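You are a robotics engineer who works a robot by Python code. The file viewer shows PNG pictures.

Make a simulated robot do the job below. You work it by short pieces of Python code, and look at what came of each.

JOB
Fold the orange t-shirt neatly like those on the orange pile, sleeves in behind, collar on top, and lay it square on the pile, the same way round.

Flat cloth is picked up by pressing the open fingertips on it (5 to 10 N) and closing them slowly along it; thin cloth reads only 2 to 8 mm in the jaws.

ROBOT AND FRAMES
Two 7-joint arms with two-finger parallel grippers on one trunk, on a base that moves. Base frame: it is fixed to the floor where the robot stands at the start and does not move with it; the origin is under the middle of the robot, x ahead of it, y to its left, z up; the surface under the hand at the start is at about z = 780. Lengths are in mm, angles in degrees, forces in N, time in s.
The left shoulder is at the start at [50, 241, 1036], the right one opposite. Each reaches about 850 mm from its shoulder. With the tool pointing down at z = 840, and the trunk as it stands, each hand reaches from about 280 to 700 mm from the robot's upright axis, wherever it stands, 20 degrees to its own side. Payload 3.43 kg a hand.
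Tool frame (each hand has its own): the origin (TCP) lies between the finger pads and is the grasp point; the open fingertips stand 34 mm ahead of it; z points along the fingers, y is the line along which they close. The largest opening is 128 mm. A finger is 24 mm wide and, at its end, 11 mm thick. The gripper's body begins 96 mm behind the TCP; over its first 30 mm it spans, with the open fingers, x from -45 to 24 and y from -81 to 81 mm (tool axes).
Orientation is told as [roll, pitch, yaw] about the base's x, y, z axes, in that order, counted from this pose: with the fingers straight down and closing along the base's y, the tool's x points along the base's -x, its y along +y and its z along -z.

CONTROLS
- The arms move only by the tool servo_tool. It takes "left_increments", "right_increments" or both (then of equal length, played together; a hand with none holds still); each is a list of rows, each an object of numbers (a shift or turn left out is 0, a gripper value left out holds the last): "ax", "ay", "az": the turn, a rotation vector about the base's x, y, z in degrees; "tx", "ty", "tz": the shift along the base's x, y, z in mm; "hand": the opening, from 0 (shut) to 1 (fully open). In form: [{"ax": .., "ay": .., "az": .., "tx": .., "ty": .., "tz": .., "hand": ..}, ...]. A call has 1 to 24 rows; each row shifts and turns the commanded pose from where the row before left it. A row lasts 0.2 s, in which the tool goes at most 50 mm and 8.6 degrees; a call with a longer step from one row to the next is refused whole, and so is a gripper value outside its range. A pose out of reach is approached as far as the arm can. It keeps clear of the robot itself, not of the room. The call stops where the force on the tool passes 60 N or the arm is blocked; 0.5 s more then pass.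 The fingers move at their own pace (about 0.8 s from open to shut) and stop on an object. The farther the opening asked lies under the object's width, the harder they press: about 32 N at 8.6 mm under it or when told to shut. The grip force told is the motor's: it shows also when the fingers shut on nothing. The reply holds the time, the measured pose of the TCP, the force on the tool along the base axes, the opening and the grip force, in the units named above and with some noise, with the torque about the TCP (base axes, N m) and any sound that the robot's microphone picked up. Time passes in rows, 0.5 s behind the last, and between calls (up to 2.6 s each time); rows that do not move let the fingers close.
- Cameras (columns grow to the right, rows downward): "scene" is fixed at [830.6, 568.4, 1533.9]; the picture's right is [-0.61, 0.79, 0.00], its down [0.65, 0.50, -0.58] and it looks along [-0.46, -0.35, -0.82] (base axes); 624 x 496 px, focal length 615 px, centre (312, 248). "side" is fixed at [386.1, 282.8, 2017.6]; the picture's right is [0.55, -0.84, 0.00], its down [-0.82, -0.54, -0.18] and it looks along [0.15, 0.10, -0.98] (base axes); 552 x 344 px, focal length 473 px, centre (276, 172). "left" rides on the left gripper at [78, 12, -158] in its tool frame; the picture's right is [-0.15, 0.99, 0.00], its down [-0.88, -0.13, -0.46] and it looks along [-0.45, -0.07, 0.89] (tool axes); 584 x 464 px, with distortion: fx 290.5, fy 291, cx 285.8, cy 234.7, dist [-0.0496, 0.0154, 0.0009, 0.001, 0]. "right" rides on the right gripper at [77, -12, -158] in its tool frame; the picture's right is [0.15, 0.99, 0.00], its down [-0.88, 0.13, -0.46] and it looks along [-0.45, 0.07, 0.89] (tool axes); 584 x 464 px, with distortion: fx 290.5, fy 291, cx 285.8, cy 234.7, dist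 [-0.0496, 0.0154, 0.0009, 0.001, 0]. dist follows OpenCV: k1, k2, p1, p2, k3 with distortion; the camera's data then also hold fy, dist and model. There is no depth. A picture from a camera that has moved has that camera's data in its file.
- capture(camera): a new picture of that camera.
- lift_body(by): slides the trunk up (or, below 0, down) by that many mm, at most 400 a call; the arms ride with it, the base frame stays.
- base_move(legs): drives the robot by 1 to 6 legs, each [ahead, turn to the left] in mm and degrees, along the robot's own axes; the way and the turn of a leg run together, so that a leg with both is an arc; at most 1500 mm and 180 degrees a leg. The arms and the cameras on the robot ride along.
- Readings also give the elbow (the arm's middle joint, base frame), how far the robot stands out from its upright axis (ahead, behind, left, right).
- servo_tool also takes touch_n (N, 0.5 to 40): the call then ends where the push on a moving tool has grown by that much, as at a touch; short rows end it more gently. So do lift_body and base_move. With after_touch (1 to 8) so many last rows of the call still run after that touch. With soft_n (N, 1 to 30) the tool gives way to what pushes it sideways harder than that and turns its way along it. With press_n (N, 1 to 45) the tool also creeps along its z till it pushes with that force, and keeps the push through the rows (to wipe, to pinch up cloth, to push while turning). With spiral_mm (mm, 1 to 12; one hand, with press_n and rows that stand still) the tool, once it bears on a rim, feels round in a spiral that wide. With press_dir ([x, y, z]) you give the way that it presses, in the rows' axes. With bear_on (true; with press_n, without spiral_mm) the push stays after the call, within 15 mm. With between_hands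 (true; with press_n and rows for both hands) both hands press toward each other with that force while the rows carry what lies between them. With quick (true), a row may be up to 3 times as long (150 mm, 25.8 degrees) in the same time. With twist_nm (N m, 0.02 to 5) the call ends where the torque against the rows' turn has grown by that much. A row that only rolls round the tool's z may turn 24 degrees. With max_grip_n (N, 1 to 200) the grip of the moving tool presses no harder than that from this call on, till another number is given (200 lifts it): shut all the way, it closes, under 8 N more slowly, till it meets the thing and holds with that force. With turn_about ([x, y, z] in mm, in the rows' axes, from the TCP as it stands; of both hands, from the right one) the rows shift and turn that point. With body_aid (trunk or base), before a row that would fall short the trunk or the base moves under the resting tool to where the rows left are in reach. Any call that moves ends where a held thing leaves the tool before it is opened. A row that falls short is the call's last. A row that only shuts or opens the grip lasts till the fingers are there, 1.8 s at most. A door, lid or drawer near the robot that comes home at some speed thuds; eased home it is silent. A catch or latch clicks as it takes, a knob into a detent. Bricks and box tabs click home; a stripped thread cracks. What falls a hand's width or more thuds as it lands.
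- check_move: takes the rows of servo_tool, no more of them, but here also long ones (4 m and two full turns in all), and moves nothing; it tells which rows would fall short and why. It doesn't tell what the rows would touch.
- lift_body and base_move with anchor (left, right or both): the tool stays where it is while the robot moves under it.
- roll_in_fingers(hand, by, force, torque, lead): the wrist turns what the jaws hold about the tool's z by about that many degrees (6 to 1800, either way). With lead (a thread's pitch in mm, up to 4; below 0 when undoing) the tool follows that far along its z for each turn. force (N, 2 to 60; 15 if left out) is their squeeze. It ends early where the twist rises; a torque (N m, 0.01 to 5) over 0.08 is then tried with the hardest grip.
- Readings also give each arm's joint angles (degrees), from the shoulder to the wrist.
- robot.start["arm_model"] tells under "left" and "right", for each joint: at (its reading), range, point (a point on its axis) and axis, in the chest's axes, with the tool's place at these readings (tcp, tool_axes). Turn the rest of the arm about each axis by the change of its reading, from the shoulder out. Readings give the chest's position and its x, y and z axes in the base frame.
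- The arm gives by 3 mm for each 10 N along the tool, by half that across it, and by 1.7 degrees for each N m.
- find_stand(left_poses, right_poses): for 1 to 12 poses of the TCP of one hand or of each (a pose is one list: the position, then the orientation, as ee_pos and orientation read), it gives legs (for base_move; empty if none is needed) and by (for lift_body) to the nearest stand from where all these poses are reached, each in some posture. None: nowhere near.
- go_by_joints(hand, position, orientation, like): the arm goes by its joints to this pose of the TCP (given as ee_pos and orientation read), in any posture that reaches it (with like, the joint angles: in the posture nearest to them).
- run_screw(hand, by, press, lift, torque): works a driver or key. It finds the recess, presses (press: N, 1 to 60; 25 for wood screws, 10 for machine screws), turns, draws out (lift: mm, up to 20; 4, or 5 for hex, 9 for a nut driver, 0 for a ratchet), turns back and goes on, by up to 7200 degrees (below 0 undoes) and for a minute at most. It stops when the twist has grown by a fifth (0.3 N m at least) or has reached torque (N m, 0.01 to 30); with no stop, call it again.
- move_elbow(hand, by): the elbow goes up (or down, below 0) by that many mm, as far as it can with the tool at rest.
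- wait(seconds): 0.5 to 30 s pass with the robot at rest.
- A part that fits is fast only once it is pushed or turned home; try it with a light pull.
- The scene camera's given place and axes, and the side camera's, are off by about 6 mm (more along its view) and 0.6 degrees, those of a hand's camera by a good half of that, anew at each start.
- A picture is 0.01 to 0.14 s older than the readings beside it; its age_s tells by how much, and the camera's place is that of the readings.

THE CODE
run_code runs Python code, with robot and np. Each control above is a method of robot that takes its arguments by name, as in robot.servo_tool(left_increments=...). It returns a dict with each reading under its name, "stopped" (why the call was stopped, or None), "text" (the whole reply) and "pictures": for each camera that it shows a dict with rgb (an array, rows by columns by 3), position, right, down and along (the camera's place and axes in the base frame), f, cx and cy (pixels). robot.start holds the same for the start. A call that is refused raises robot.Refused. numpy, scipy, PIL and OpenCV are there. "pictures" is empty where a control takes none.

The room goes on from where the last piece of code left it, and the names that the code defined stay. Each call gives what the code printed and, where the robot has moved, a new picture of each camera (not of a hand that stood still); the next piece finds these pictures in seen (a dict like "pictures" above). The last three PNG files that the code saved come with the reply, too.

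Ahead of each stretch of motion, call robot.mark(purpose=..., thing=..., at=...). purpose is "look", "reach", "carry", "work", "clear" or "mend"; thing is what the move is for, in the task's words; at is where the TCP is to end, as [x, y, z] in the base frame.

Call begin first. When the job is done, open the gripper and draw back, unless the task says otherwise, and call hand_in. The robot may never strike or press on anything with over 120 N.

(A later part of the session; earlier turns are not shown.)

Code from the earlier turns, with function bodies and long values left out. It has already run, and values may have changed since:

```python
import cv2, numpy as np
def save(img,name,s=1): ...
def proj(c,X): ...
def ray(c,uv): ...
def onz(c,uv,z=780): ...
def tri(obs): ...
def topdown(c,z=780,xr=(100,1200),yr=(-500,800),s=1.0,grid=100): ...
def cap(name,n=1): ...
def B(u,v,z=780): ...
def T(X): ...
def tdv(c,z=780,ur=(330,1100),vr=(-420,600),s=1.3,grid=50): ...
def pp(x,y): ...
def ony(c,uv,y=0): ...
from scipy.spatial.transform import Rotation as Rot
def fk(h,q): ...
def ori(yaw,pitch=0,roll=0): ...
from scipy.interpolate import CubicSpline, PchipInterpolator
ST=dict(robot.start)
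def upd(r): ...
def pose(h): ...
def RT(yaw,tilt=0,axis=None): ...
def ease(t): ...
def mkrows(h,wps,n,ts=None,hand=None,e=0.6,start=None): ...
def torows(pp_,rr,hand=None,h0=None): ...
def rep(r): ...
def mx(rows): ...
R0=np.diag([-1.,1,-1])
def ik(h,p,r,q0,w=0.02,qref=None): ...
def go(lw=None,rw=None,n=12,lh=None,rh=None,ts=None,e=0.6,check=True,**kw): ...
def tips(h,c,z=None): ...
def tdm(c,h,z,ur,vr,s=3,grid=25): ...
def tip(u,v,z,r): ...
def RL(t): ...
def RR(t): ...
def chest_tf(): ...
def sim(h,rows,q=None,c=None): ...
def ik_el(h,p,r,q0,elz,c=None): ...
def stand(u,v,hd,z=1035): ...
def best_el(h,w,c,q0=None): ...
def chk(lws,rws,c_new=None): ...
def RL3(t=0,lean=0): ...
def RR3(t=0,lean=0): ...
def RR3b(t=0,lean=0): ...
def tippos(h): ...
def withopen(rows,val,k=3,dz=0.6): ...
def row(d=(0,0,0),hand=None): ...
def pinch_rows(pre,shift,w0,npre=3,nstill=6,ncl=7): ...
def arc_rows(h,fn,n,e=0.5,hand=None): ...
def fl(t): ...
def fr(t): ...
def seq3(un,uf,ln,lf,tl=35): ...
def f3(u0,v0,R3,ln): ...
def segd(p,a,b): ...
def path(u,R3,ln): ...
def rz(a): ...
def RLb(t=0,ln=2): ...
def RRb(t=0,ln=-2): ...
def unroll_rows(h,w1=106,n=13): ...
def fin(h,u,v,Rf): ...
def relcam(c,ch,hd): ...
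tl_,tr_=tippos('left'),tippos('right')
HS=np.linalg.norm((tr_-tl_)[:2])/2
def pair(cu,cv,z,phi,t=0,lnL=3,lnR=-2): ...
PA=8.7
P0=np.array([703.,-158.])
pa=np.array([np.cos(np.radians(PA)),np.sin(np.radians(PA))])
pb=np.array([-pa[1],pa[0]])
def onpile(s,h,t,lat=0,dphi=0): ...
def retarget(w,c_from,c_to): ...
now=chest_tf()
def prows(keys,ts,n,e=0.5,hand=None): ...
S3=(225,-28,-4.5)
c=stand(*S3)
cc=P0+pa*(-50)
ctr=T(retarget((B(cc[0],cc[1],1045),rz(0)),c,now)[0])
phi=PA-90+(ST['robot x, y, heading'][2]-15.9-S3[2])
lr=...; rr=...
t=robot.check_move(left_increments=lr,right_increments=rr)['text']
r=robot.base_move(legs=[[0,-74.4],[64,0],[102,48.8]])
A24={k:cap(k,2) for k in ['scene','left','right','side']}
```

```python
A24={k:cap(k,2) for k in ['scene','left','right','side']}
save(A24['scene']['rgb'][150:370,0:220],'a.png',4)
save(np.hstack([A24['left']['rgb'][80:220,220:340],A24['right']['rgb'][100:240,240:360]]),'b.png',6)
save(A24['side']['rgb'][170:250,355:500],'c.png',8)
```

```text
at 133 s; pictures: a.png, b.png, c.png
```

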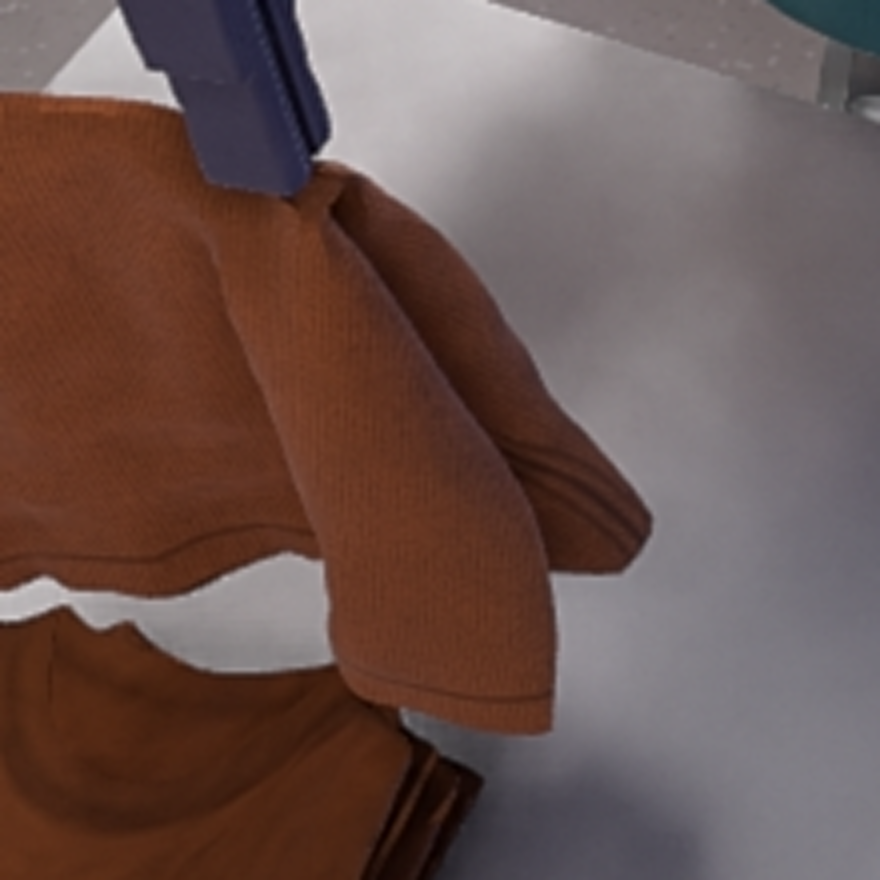

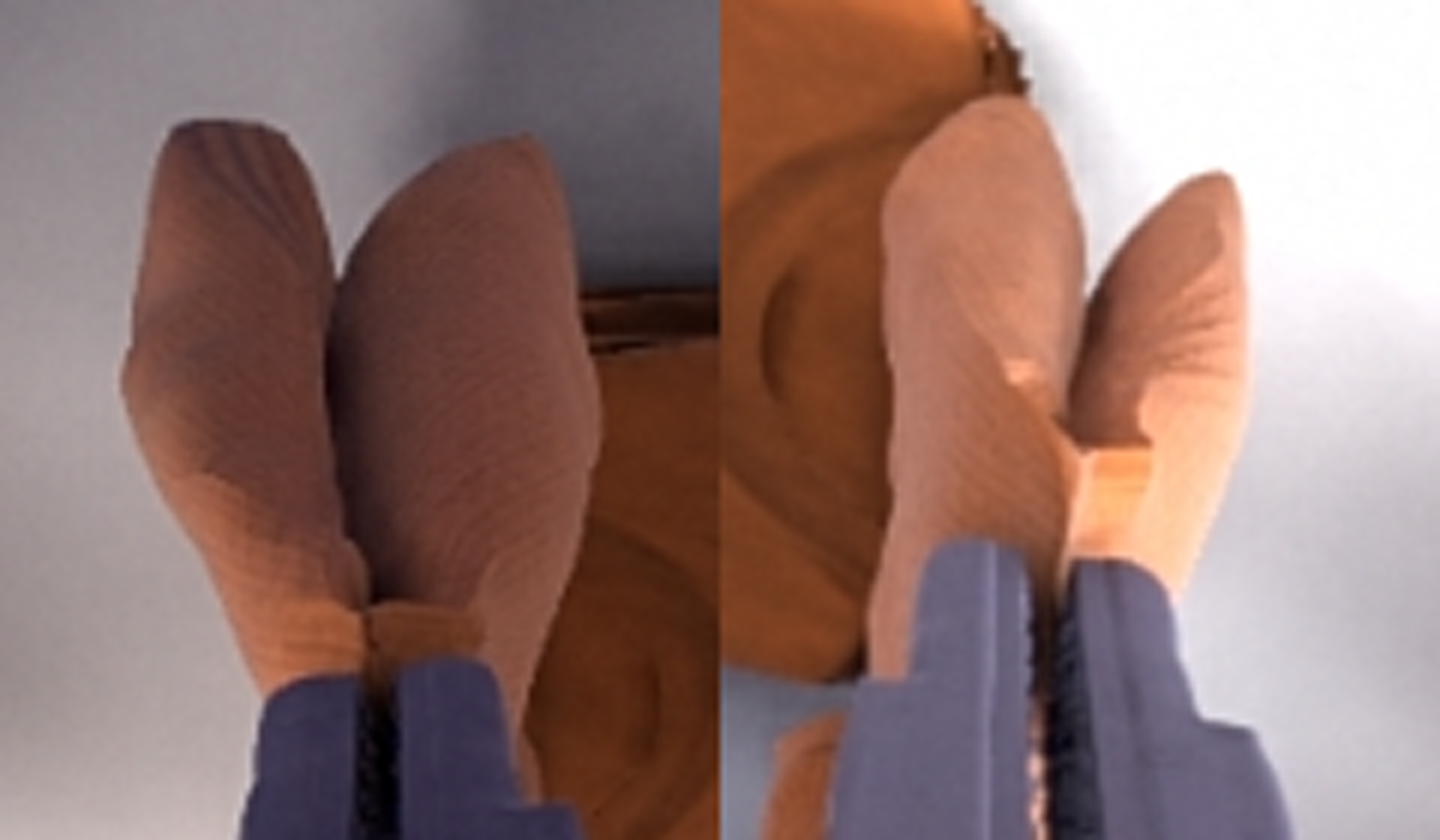

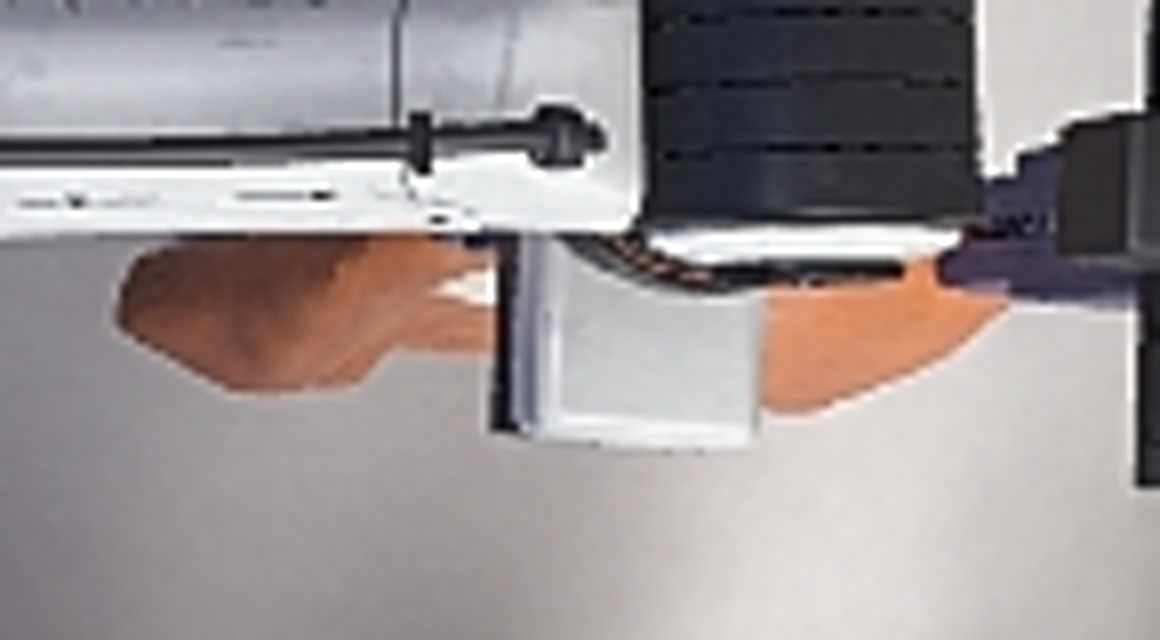

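```python
sc,lf,sd,rt=A24['scene'],A24['left'],A24['side'],A24['right']
for nm,o in {'L shoulder bulge':[(sc,(163,280)),(lf,(256,100)),(sd,(369.4,209.4))],'L hem corner':[(sc,(138,333)),(lf,(307,102))]}.items():
    X,e=tri(o); print(nm,T(X).round(0),e)
print('R shoulder',T(onz(rt,(323.5,128.5),860)).round(),'R hem',T(onz(rt,(286,116),855)).round())
print('hem mid',T(onz(sc,(35,299),855)).round())
m=(tippos('left')+tippos('right'))/2; print(m)
P0=np.array([696.,-154.]); PA=8.5; pa=np.array([np.cos(np.radians(PA)),np.sin(np.radians(PA))]); pb=np.array([-pa[1],pa[0]])
print('s,lat now',(m[:2]-P0)@pa,(m[:2]-P0)@pb)
```

```text
L shoulder bulge [632. -13. 864.] [array([ 0.7, -0.3]), array([-0.2,  3. ]), array([-1. , -0.6])]
L hem corner [699. -13. 839.] [array([ 3.5, -0.6]), array([1.8, 3. ])]
R shoulder [ 666. -231.  860.] R hem [ 714. -227.  855.]
hem mid [ 713. -156.  855.]
[ 671.59848125 -130.23185763 1047.2680973 ]
s,lat now -20.620334005942986 27.11384395881349
at 133 s; pictures: none, as the robot has not moved
```

```python
def tpair(cu,cv,z,nang,al,t=0,leanfrac=1.0):
    "hanging pair: plane normal at nang (table frame), left side up by al"
    n=B(np.cos(np.radians(nang)),np.sin(np.radians(nang)),0); c=B(cu,cv,z); out=[]
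    for w in pair(cu,cv,z,nang-90,t):
        tp=w[0]+34*(w[1].as_matrix()@R0[:,2])
        tp=c+Rot.from_rotvec(n*np.radians(al)).apply(tp-c)
        r_=Rot.from_rotvec(n*np.radians(al*leanfrac))*w[1]
        out.append((tp-34*(r_.as_matrix()@R0[:,2]),r_))
    return out
def frows(fn,keys,ts,n,e=0.5,hand=None):
    t=np.linspace(0,1,n+1); t=np.clip((1-e)*t+e*ease(t),0,1)
    K=PchipInterpolator(ts,np.array(keys,float))(t); out=[]
    for i,h in enumerate(('left','right')):
        p0,r0=pose(h); ws=[fn(*k)[i] for k in K]; err=p0-ws[0][0]
        ps=np.array([w[0]+err*max(0,1-j/6) for j,w in enumerate(ws)]); rs=Rot.concatenate([r0]+[w[1] for w in ws[1:]])
        out.append(torows(ps,rs,hand))
    return out
robot.mark(purpose='mend',thing='folded t-shirt: side flaps swung out, let them fall back in',at=B(548,-12,1056).tolist())
lr,rr=frows(tpair,[(671.6,-130.2,1047.3,12.6,0,4),(600,-62,1046,22,20,2),(548,-12,1030,30,38,0)],[0,0.55,1],14)
lr+=[row()]*3; rr+=[row()]*3
t=robot.check_move(left_increments=lr,right_increments=rr)['text']; print(t,mx(lr),mx(rr))
if 'every row is in reach' in t:
    r=robot.servo_tool(left_increments=lr,right_increments=rr); rep(r)
    print(tippos('left'),tippos('right'))
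    A25={k:cap(k,1) for k in ['scene','left','right','side']}
    save(A25['scene']['rgb'][100:400,50:350],'c.png',3.5)
    save(np.hstack([A25['left']['rgb'][60:330,150:450],A25['right']['rgb'][60:330,130:430]]),'b.png',2.4)
```

```text
Traceback (most recent call last):
  File "code55", line 22, in <module>
    t=robot.check_move(left_increments=lr,right_increments=rr)['text']; print(t,mx(lr),mx(rr))
                                                                                ~~^^^^
  File "code6", line 42, in mx
    def mx(rows): return max(np.hypot(np.hypot(r['tx'],r['ty']),r['tz']) for r in rows),max(np.linalg.norm([r['ax'],r['ay'],r['az']]) for r in rows)
                                                                                        ~~~^^^^^^^^^^^^^^^^^^^^^^^^^^^^^^^^^^^^^^^^^^^^^^^^^^^^^^^^^
  File "code6", line 42, in <genexpr>
    def mx(rows): return max(np.hypot(np.hypot(r['tx'],r['ty']),r['tz']) for r in rows),max(np.linalg.norm([r['ax'],r['ay'],r['az']]) for r in rows)
                                                                                                            ~^^^^^^
KeyError: 'ax'
at 133 s; pictures: scene, side
```

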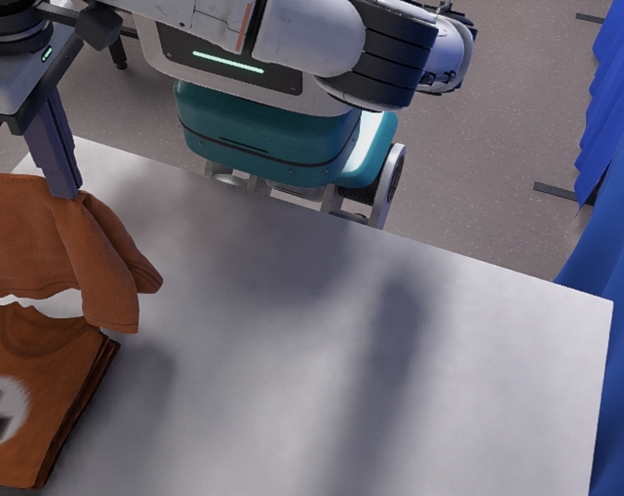

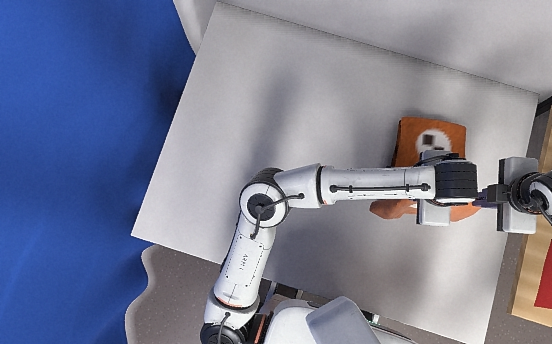

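```python
print(t,mx(lr[:14]),mx(rr[:14]))
if 'every row is in reach' in t:
    r=robot.servo_tool(left_increments=lr,right_increments=rr); rep(r)
    print(tippos('left'),tippos('right'))
    A25={k:cap(k,1) for k in ['scene','left','right','side']}
    save(A25['scene']['rgb'][100:400,50:350],'c.png',3.5)
    save(np.hstack([A25['left']['rgb'][60:330,150:450],A25['right']['rgb'][60:330,130:430]]),'b.png',2.4)
```

```text
left hand would fall short: row 13 (row 13: joint 5, 6 at its end (1 is at the shoulder); short by 6.0 mm and 3.0 degrees; the last pose is in reach with the trunk moved by 50.0 mm; with body_aid the robot looks for a place from which the rows are in reach) (np.float64(13.973233032257241), np.float64(3.789366065752303)) (np.float64(14.713939893754524), np.float64(3.801379413682194))
at 133 s; pictures: none, as the robot has not moved
```

```python
for end in [(556,-10,1028,30,38,12),(570,-5,1028,30,37,20),(570,-5,1028,25,35,20)]:
    lr,rr=frows(tpair,[(671.6,-130.2,1047.3,12.6,0,4),(605,-62,1046,21,20,end[5]/2+2),end],[0,0.55,1],14)
    t=robot.check_move(left_increments=lr,right_increments=rr)['text']; print(end,t)
    if 'every row is in reach' in t: break
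if 'every row is in reach' in t:
    END=end
    r=robot.servo_tool(left_increments=lr+[row()]*3,right_increments=rr+[row()]*3); rep(r)
    print(tippos('left'),tippos('right'))
    A25={k:cap(k,1) for k in ['scene','left','right','side']}
    save(A25['scene']['rgb'][100:400,50:350],'c.png',3.5)
    save(np.hstack([A25['left']['rgb'][60:330,150:450],A25['right']['rgb'][60:330,130:430]]),'b.png',2.4)
```

```text
(556, -10, 1028, 30, 38, 12) left hand would fall short: row 13, 14 (row 13: the arm would meet the robot's body; short by 4.0 mm and 2.0 degrees; the last pose is in reach with the trunk moved by 50.0 mm; with body_aid the robot looks for a place from which the rows are in reach)
(570, -5, 1028, 30, 37, 20) left hand would fall short: row 14 (row 14: the arm would meet the robot's body; short by 4.0 mm and 2.0 degrees; the last pose is in reach with the trunk moved by 50.0 mm; with body_aid the robot looks for a place from which the rows are in reach)
(570, -5, 1028, 25, 35, 20) every row is in reach
stopped: None | base [233.5, 44.1, 15.6] chest [231.7, 43.5, 1034.6]
left uvz [ 544.3   24.2 1092.8] ori [19.9, 32.2, -49.2] F [1.4, -0.8, -0.4] w 3.0 g 31.9 elbow [ 432.  169. 1305.] q [153.1, -5.4, -108.4, 84.8, 139.4, -115.4, 0.7]
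right uvz [ 590.   -75.4 1016. ] ori [-19.9, -37.0, 130.6] F [1.3, -1.9, 1.8] w 4.2 g 31.5 elbow [ 422. -490. 1195.] q [140.9, 49.8, -115.9, 121.6, -37.9, 49.5, 128.0]
[ 547.58286864   44.54703775 1065.74737683] [592.48418683 -53.10872015 990.46778541]
at 137 s; pictures: scene, right, left, side, c.png, b.png
```

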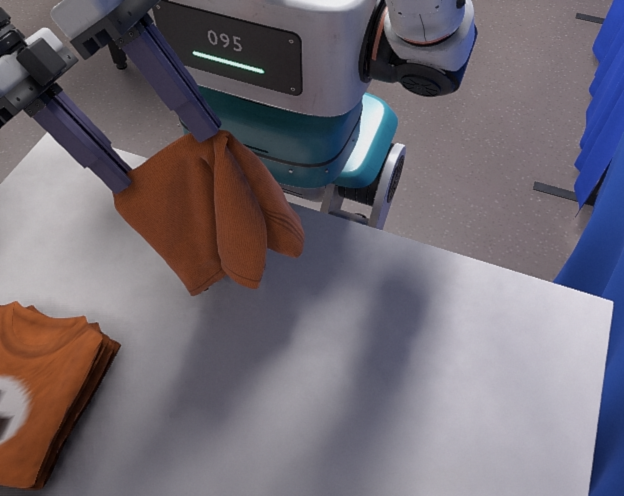

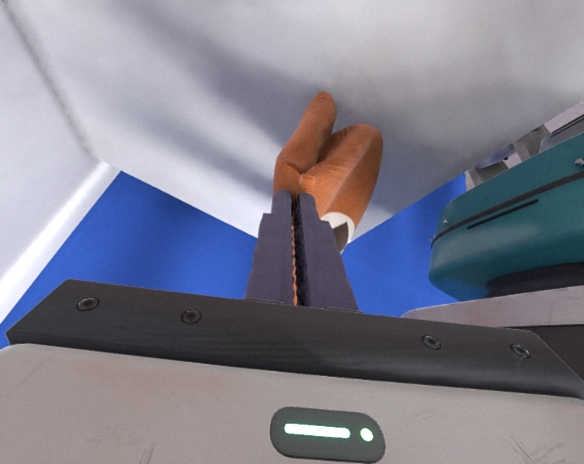

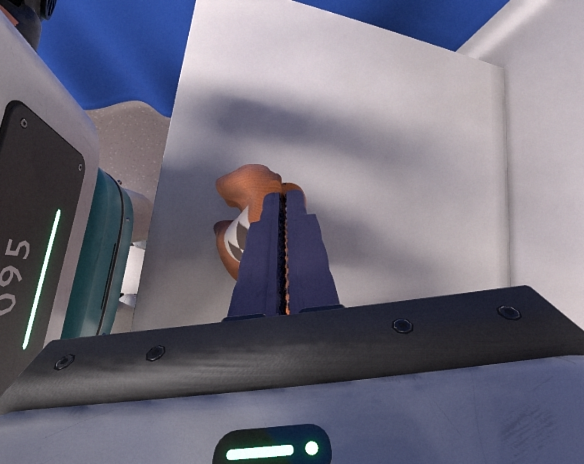

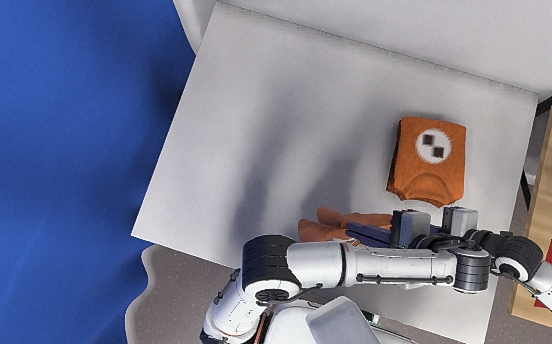

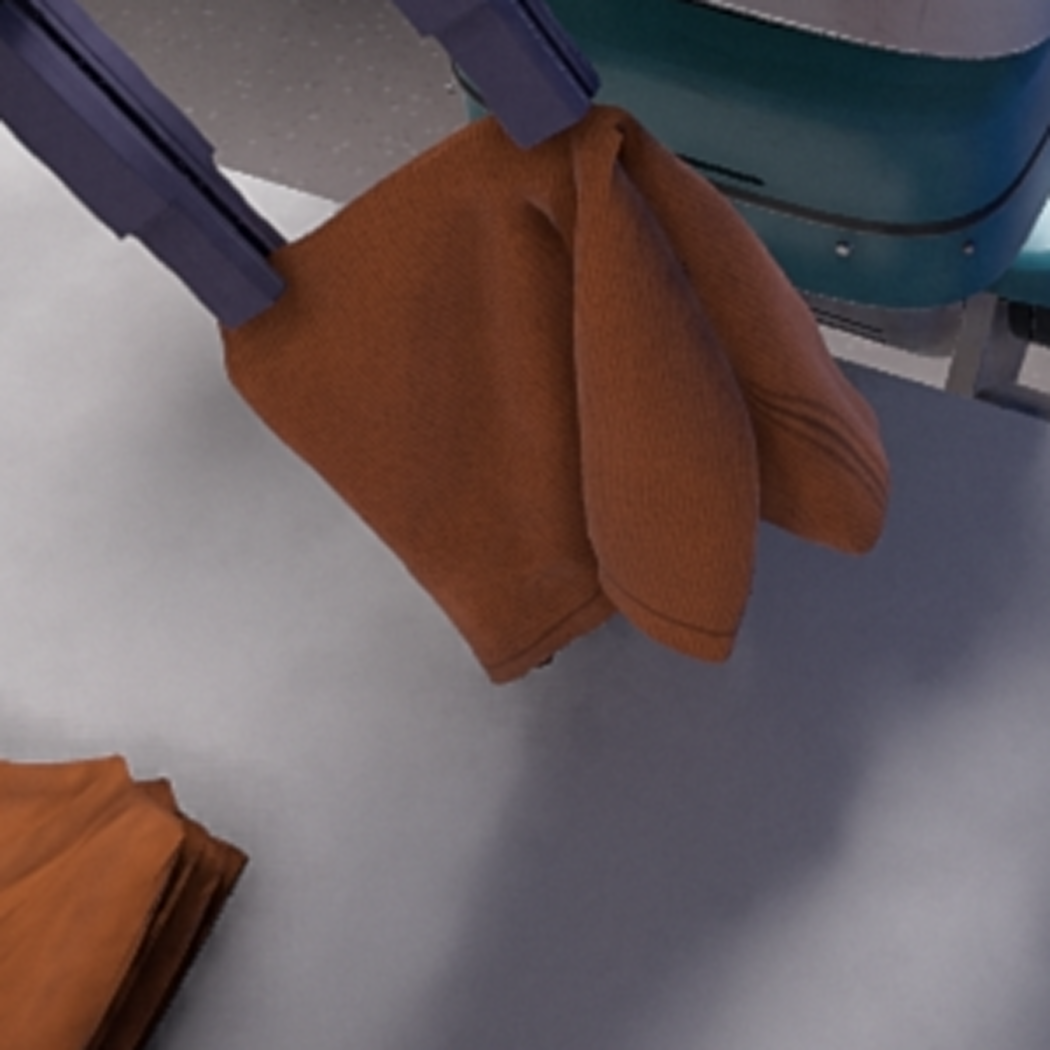

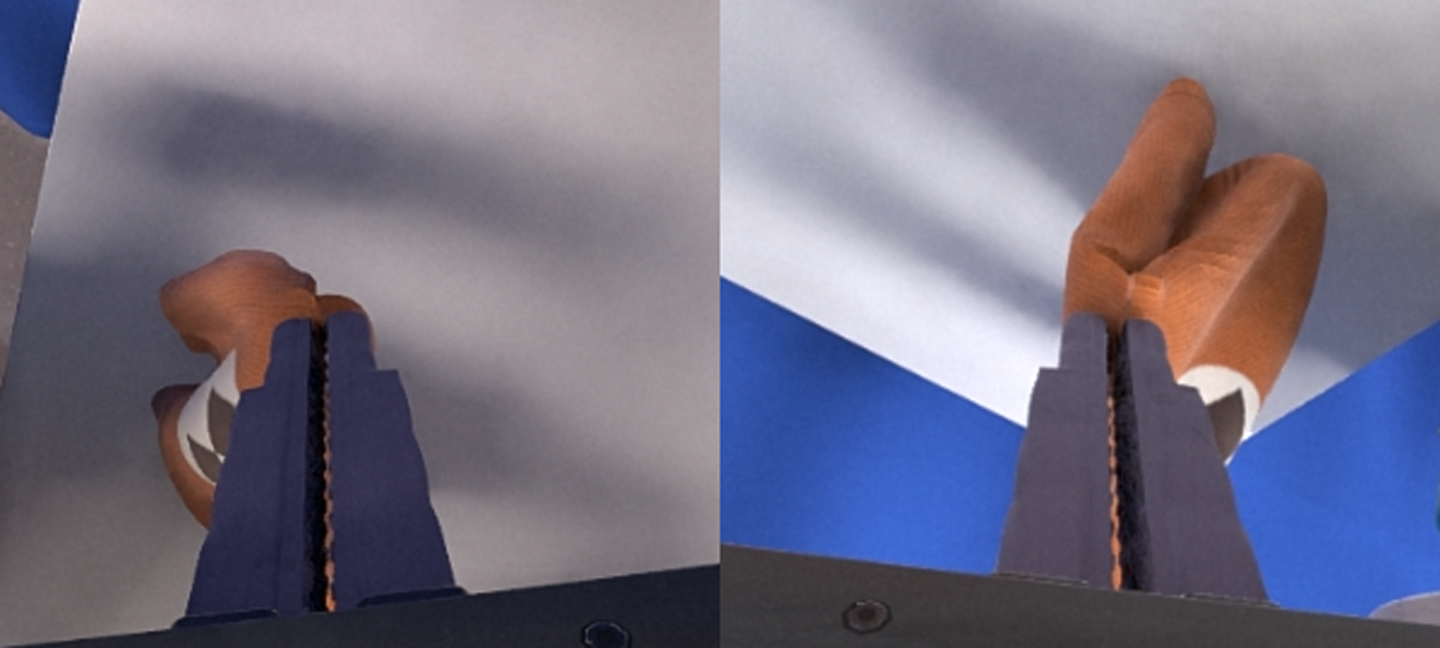

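```python
K=np.array([852.,113.]); KA=9.0; ka=np.array([np.cos(np.radians(KA)),np.sin(np.radians(KA))]); kb=np.array([-ka[1],ka[0]])
def kk(s,lat=0): return K+ka*s+kb*lat
robot.mark(purpose='mend',thing='folded t-shirt: lay it on the table to tighten the side flaps',at=B(*kk(-212),828).tolist())
lr,rr=frows(tpair,[END,(660,72,1043,14,8,22),(*kk(18),1016,KA,0,34)],[0,0.45,1],18,e=0.7)
t=robot.check_move(left_increments=lr,right_increments=rr)['text']; print(t,mx(lr),mx(rr))
if 'every row is in reach' in t:
    r=robot.servo_tool(left_increments=lr+[row()]*2,right_increments=rr+[row()]*2); rep(r)
    print(tippos('left'),tippos('right'))
    A26={k:cap(k,1) for k in ['scene','left','right','side']}
    save(A26['side']['rgb'][80:220,270:430],'c.png',6)
    save(np.hstack([A26['left']['rgb'][60:330,100:400],A26['right']['rgb'][60:330,180:480]]),'b.png',2.4)
```

```text
every row is in reach (np.float64(27.373276373014793), np.float64(4.476635277300858)) (np.float64(25.412929196304496), np.float64(4.484106628997868))
stopped: None | base [233.5, 44.1, 15.6] chest [231.8, 43.5, 1034.3]
left uvz [ 840.5  178.8 1044.1] ori [33.8, -3.1, -64.9] F [-0.2, -0.9, -2.0] w 2.7 g 31.5 elbow [ 490.  372. 1213.] q [133.6, 33.3, -116.6, 86.4, 98.1, -71.8, -30.1]
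right uvz [ 861.7   46.8 1044.4] ori [-34.0, -2.0, 115.3] F [-0.4, 0.4, 0.0] w 4.2 g 32.1 elbow [ 521. -194. 1220.] q [130.1, -10.3, -123.5, 50.0, -56.2, 63.3, 133.6]
[ 859.44777856  180.28346541 1015.88787219] [ 880.29126468   50.89791257 1016.22989346]
at 143 s; pictures: scene, right, left, side, c.png, b.png
```

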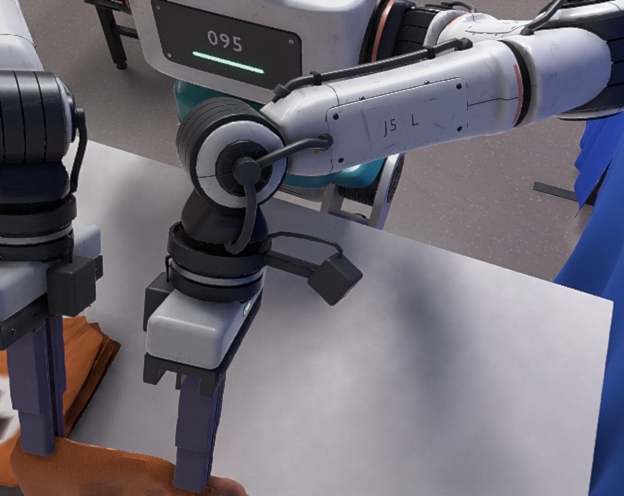

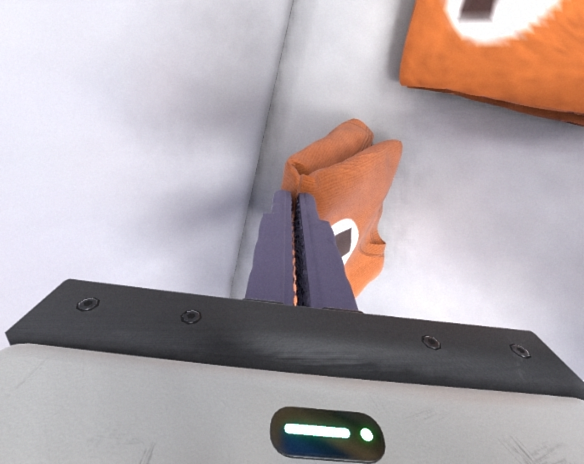

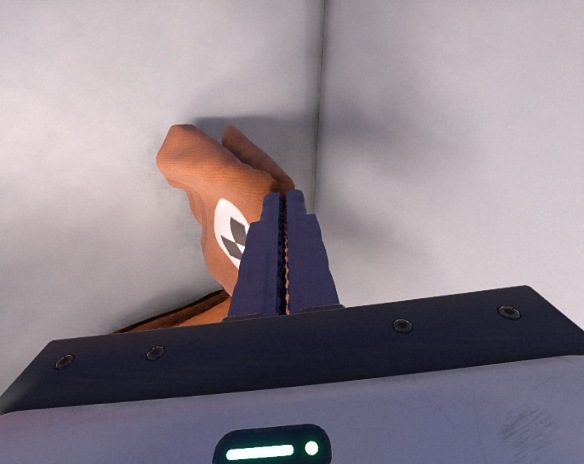

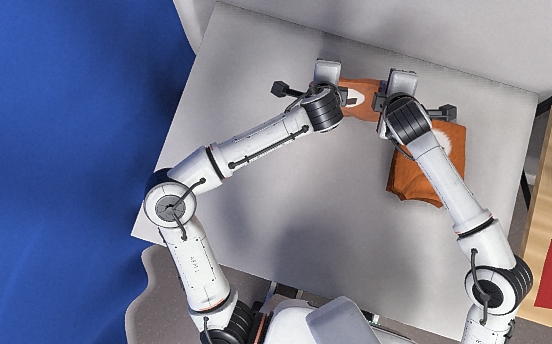

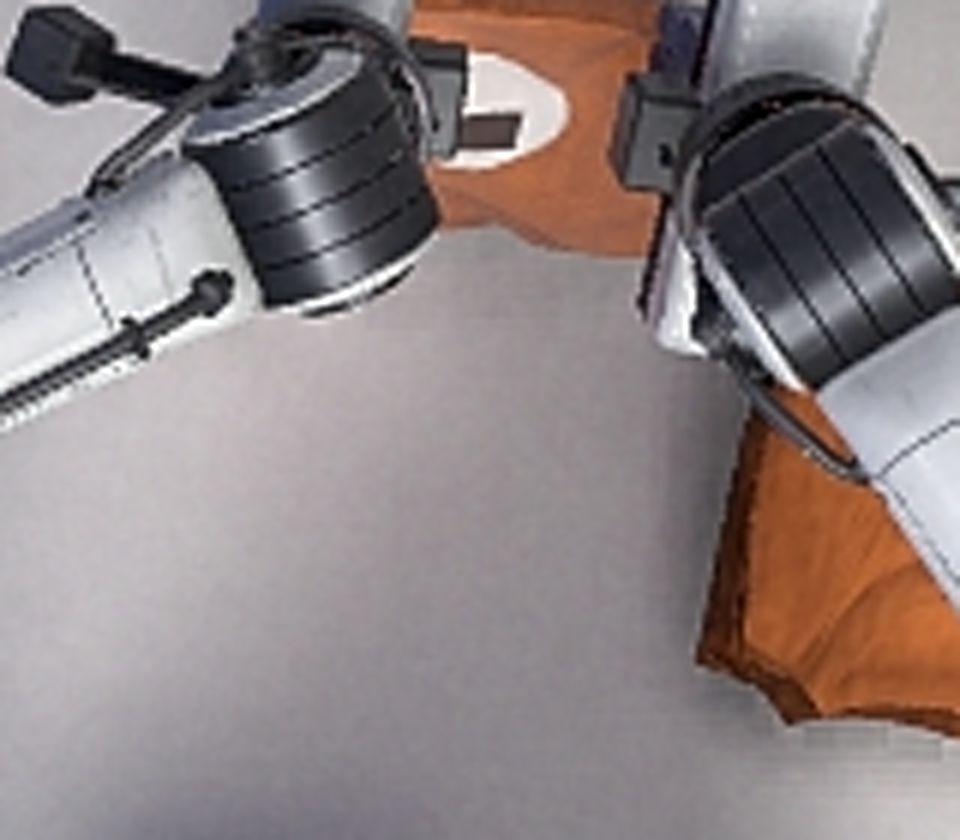

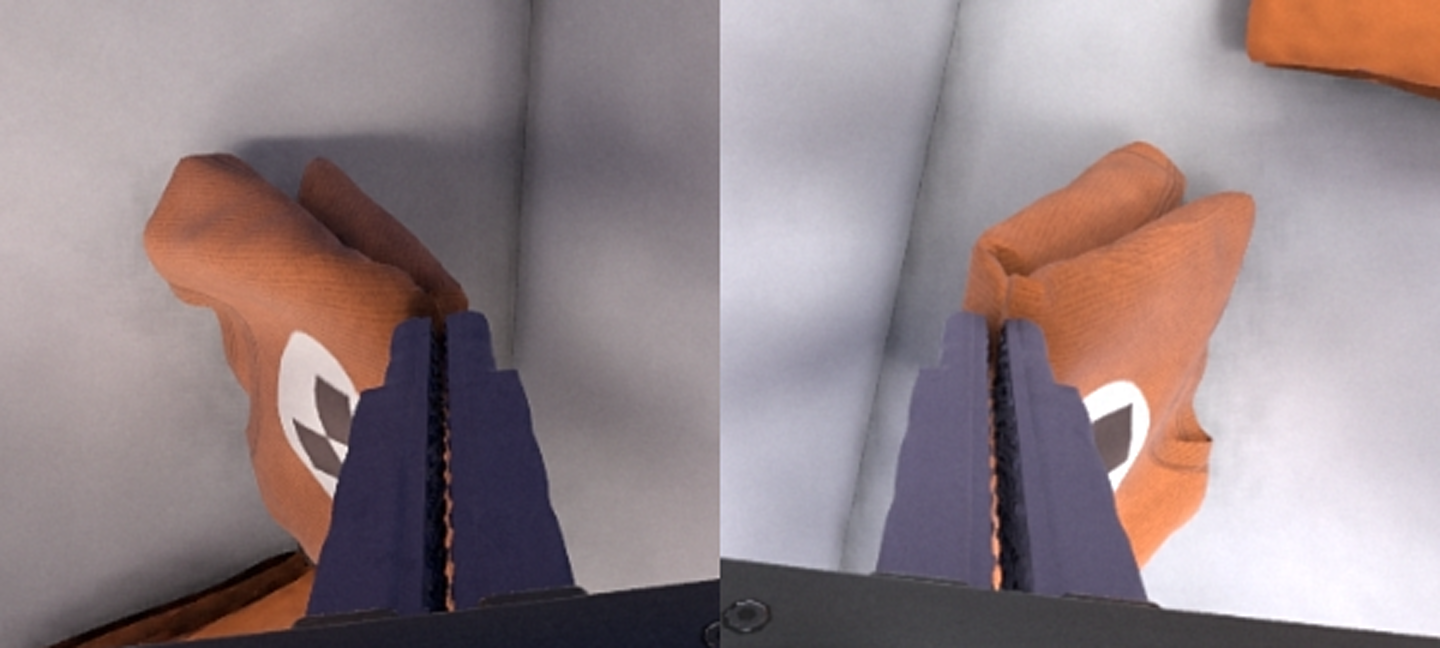

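```python
lr,rr=frows(tpair,[(*kk(18),1016,KA,0,34),(*kk(-22),982,KA,0,32),(*kk(-118),890,KA,0,25),(*kk(-210),797,KA,0,15)],[0,0.2,0.6,1],18,e=0.5)
t=robot.check_move(left_increments=lr,right_increments=rr)['text']; print(t,mx(lr),mx(rr))
if 'every row is in reach' in t:
    r=robot.servo_tool(left_increments=lr,right_increments=rr); rep(r)
    print(tippos('left'),tippos('right'))
    A27={k:cap(k,3) for k in ['scene','left','right','side']}
    save(np.hstack([tdm(A27['side'],['left','right'],797,(590,900),(-50,260),2.3,25),tdm(A27['scene'],['left','right'],797,(590,900),(-50,260),2.3,25)]),'a.png')
    save(np.hstack([tdv(A27['left'],797,(590,900),(-50,260),2.3,25),tdv(A27['right'],797,(590,900),(-50,260),2.3,25)]),'b.png')
```

```text
every row is in reach (np.float64(23.25444469758041), np.float64(1.5010386724037852)) (np.float64(23.254243426422246), np.float64(1.501038672403791))
stopped: None | base [233.5, 44.1, 15.6] chest [231.7, 43.5, 1034.7]
left uvz [624.7 145.6 829.6] ori [15.4, -3.4, -65.3] F [1.2, 1.1, -0.2] w 2.7 g 31.3 elbow [ 485.  416. 1172.] q [128.0, 42.9, -126.4, 132.4, 88.4, -63.2, 4.6]
right uvz [646.   13.5 830.3] ori [-15.2, -1.7, 114.6] F [1.8, 0.3, 1.2] w 4.2 g 31.9 elbow [ 504. -220. 1248.] q [136.4, -5.6, -130.0, 105.6, -60.5, 41.1, 168.3]
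[633.91683975 145.09033097 796.87845337] [654.68831378  15.8442061  797.50388042]
at 148 s; pictures: scene, right, left, side, a.png, b.png
```

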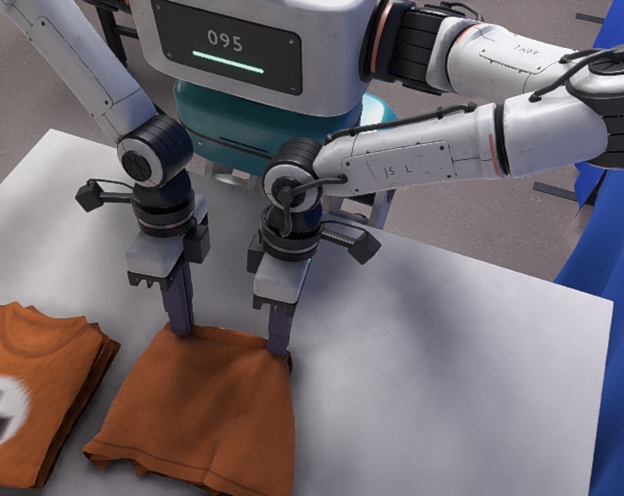

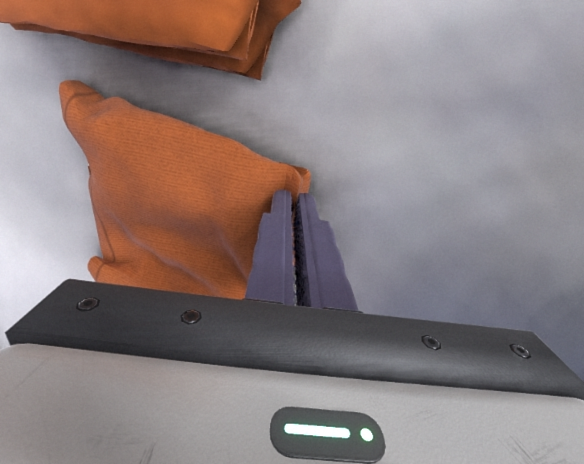

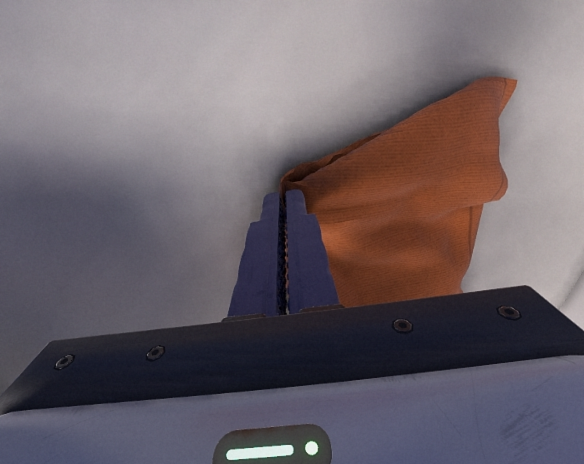

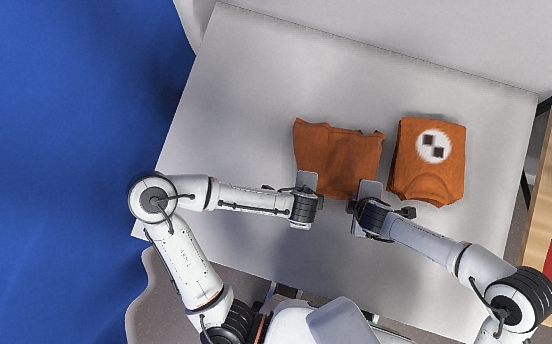

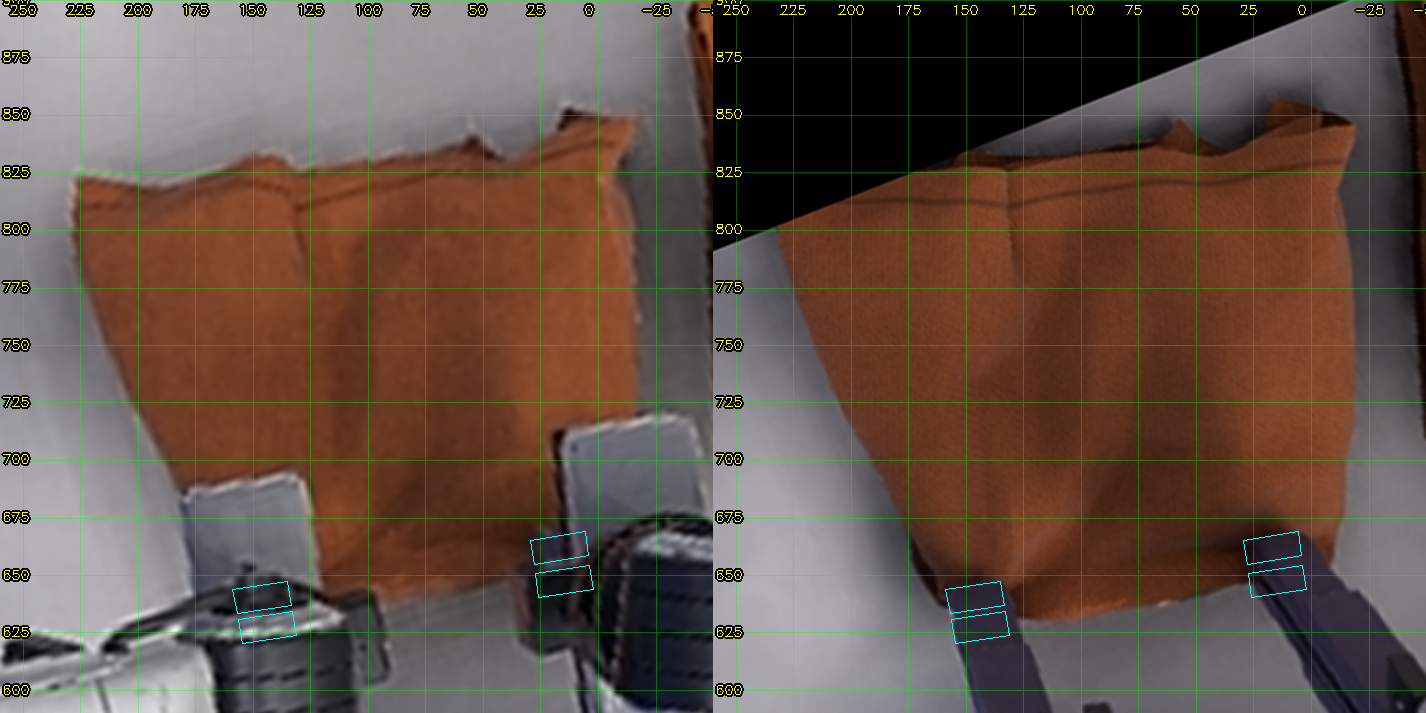

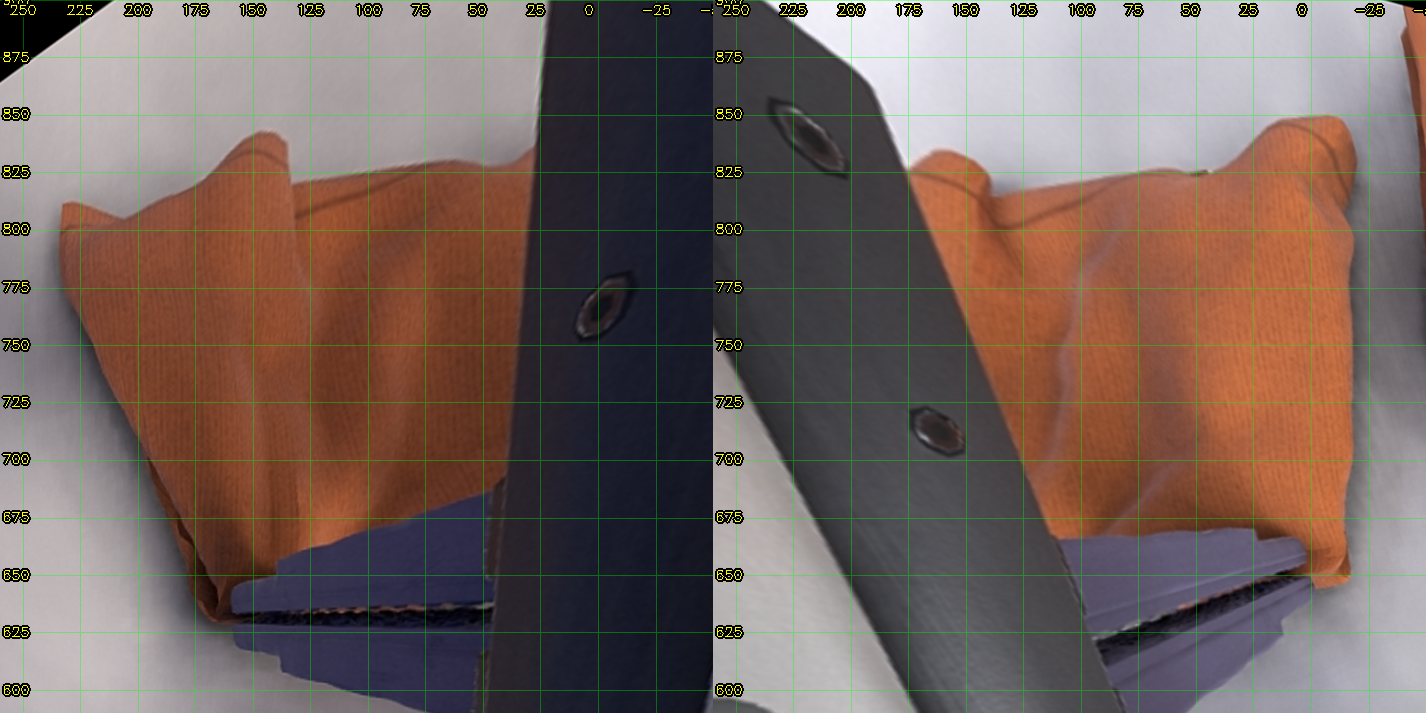

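```python
PH=KA-90
def RLk(t=0,ln=0): return rz(PH)*RL3(t,ln)
def RRk(t=0,ln=0): return rz(PH)*RR3(t,ln)
robot.mark(purpose='mend',thing='t-shirt: open the hem fold',at=tip(800,196,800,RLk(5))[0].tolist())
tl_,tr_=tippos('left'),tippos('right')
lw=[tip(tl_[0],tl_[1],799,RLk(15,3)),tip(tl_[0]+6,tl_[1]+3,845,RLk(12,3)),tip(790,192,852,RLk(6,2)),tip(803,197,836,RLk(6,2))]
rw=[tip(tr_[0],tr_[1],800,RRk(15,-2)),tip(tr_[0]+6,tr_[1],845,RRk(12,-2)),tip(812,12,852,RRk(9,-6)),tip(826,14,836,RRk(9,-6))]
r=go(lw,rw,n=18,lh=0.3,rh=0.3,ts=[0.16,0.38,0.85,1],e=0.0)
print(tippos('left'),tippos('right'))
A28={k:cap(k,3) for k in ['scene','left','right','side']}
save(np.hstack([tdm(A28['left'],'left',800,(690,900),(100,270),4,10),tdm(A28['right'],'right',800,(690,900),(-50,120),4,10)]),'b.png')
save(np.hstack([A28['left']['rgb'][100:330,130:430],A28['right']['rgb'][100:330,150:450]]),'a.png',2.4)
```

```text
[array([25.5,  0.8]), array([24.5,  0.8])]
stopped: None | base [233.5, 44.1, 15.6] chest [231.7, 43.5, 1034.8]
left uvz [799.5 196.7 869.8] ori [5.9, -1.8, -65.2] F [-1.9, 0.4, -0.6] w 38.8 g 0.0 elbow [ 532.  372. 1148.] q [117.1, 33.5, -120.9, 80.2, 111.6, -74.8, -41.2]
right uvz [821.2  10.2 868.5] ori [-8.6, -5.9, 115.0] F [0.5, 0.6, 0.2] w 38.0 g 0.1 elbow [ 570. -219. 1143.] q [112.8, -5.6, -124.0, 51.2, -49.5, 68.9, 126.7]
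[803.0924062  196.19314742 835.9967923 ] [825.68970711  14.42721881 835.06036224]
at 152 s; pictures: scene, right, left, side, b.png, a.png
```

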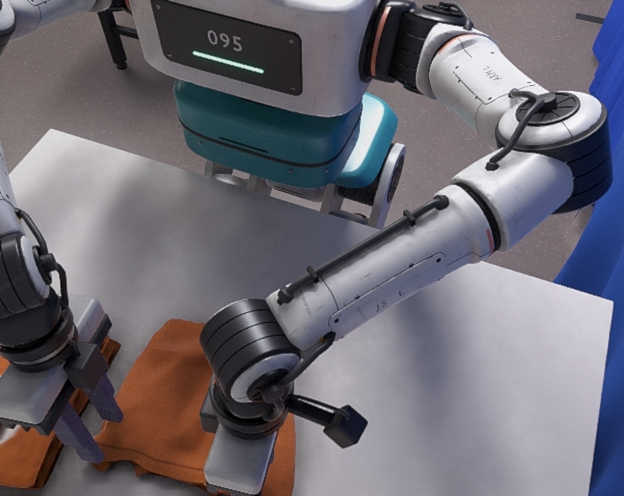

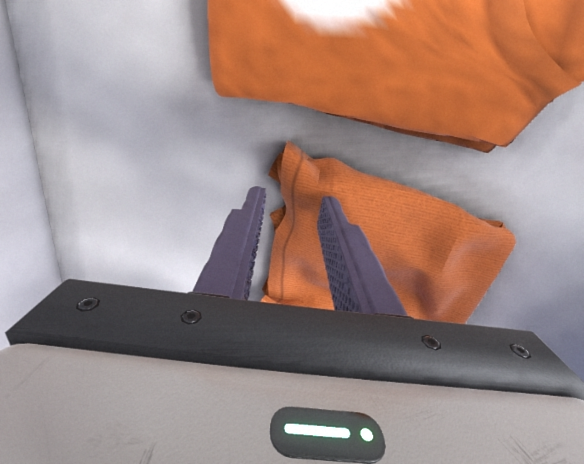

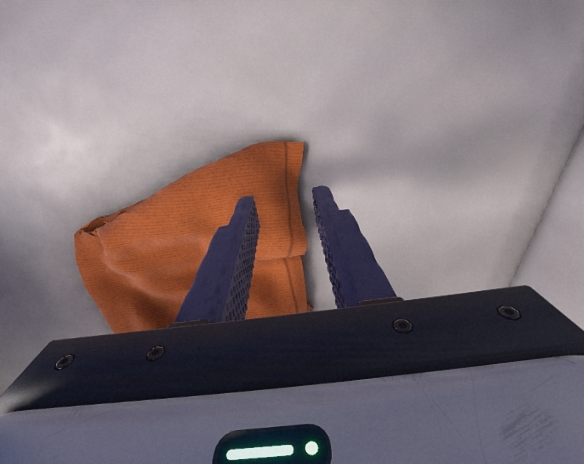

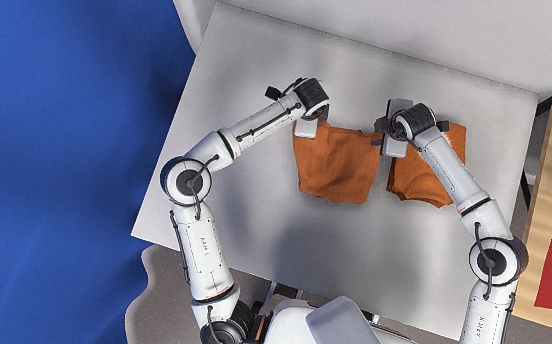

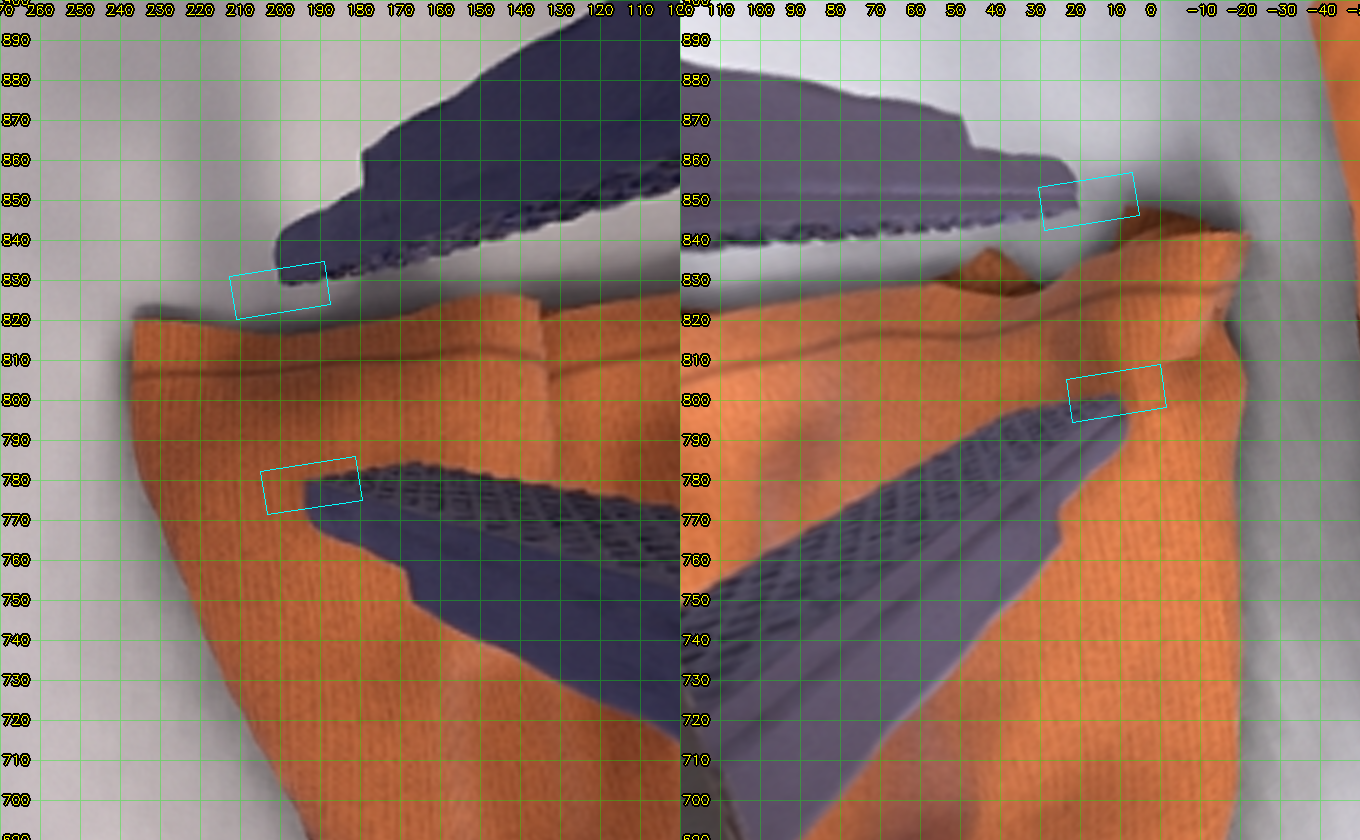

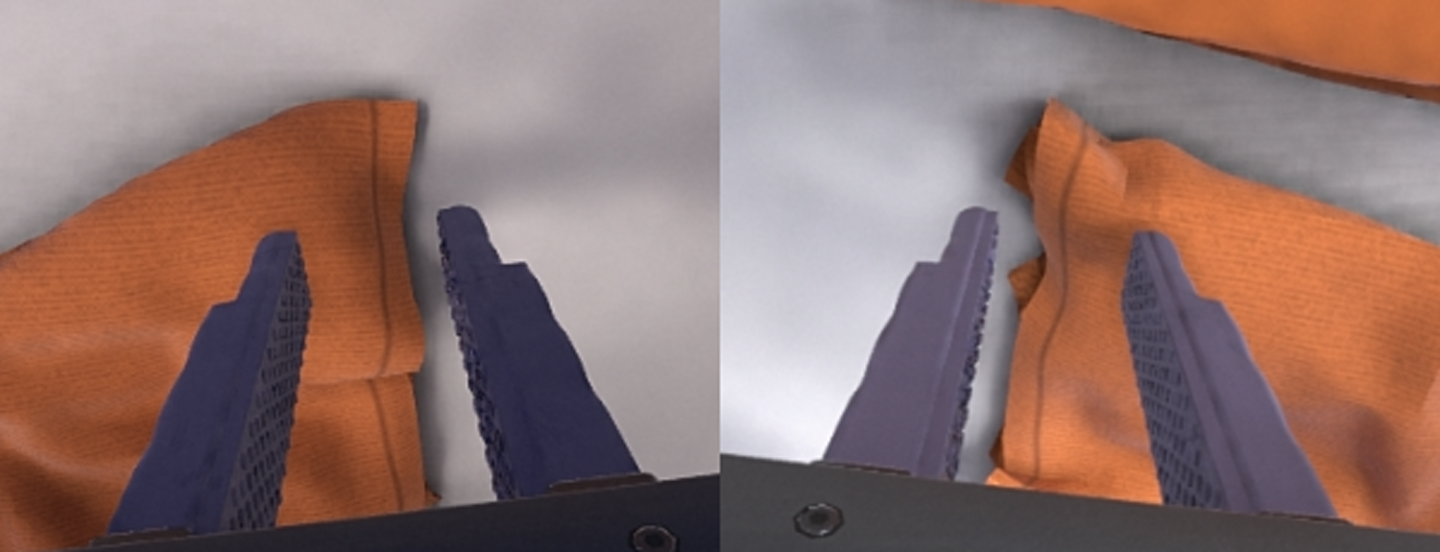

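```python
import inspect
print(tippos('left'),tippos('right'))
```

```text
[803.0924062  196.19314742 835.9967923 ] [825.68970711  14.42721881 835.06036224]
at 152 s; pictures: none, as the robot has not moved
```

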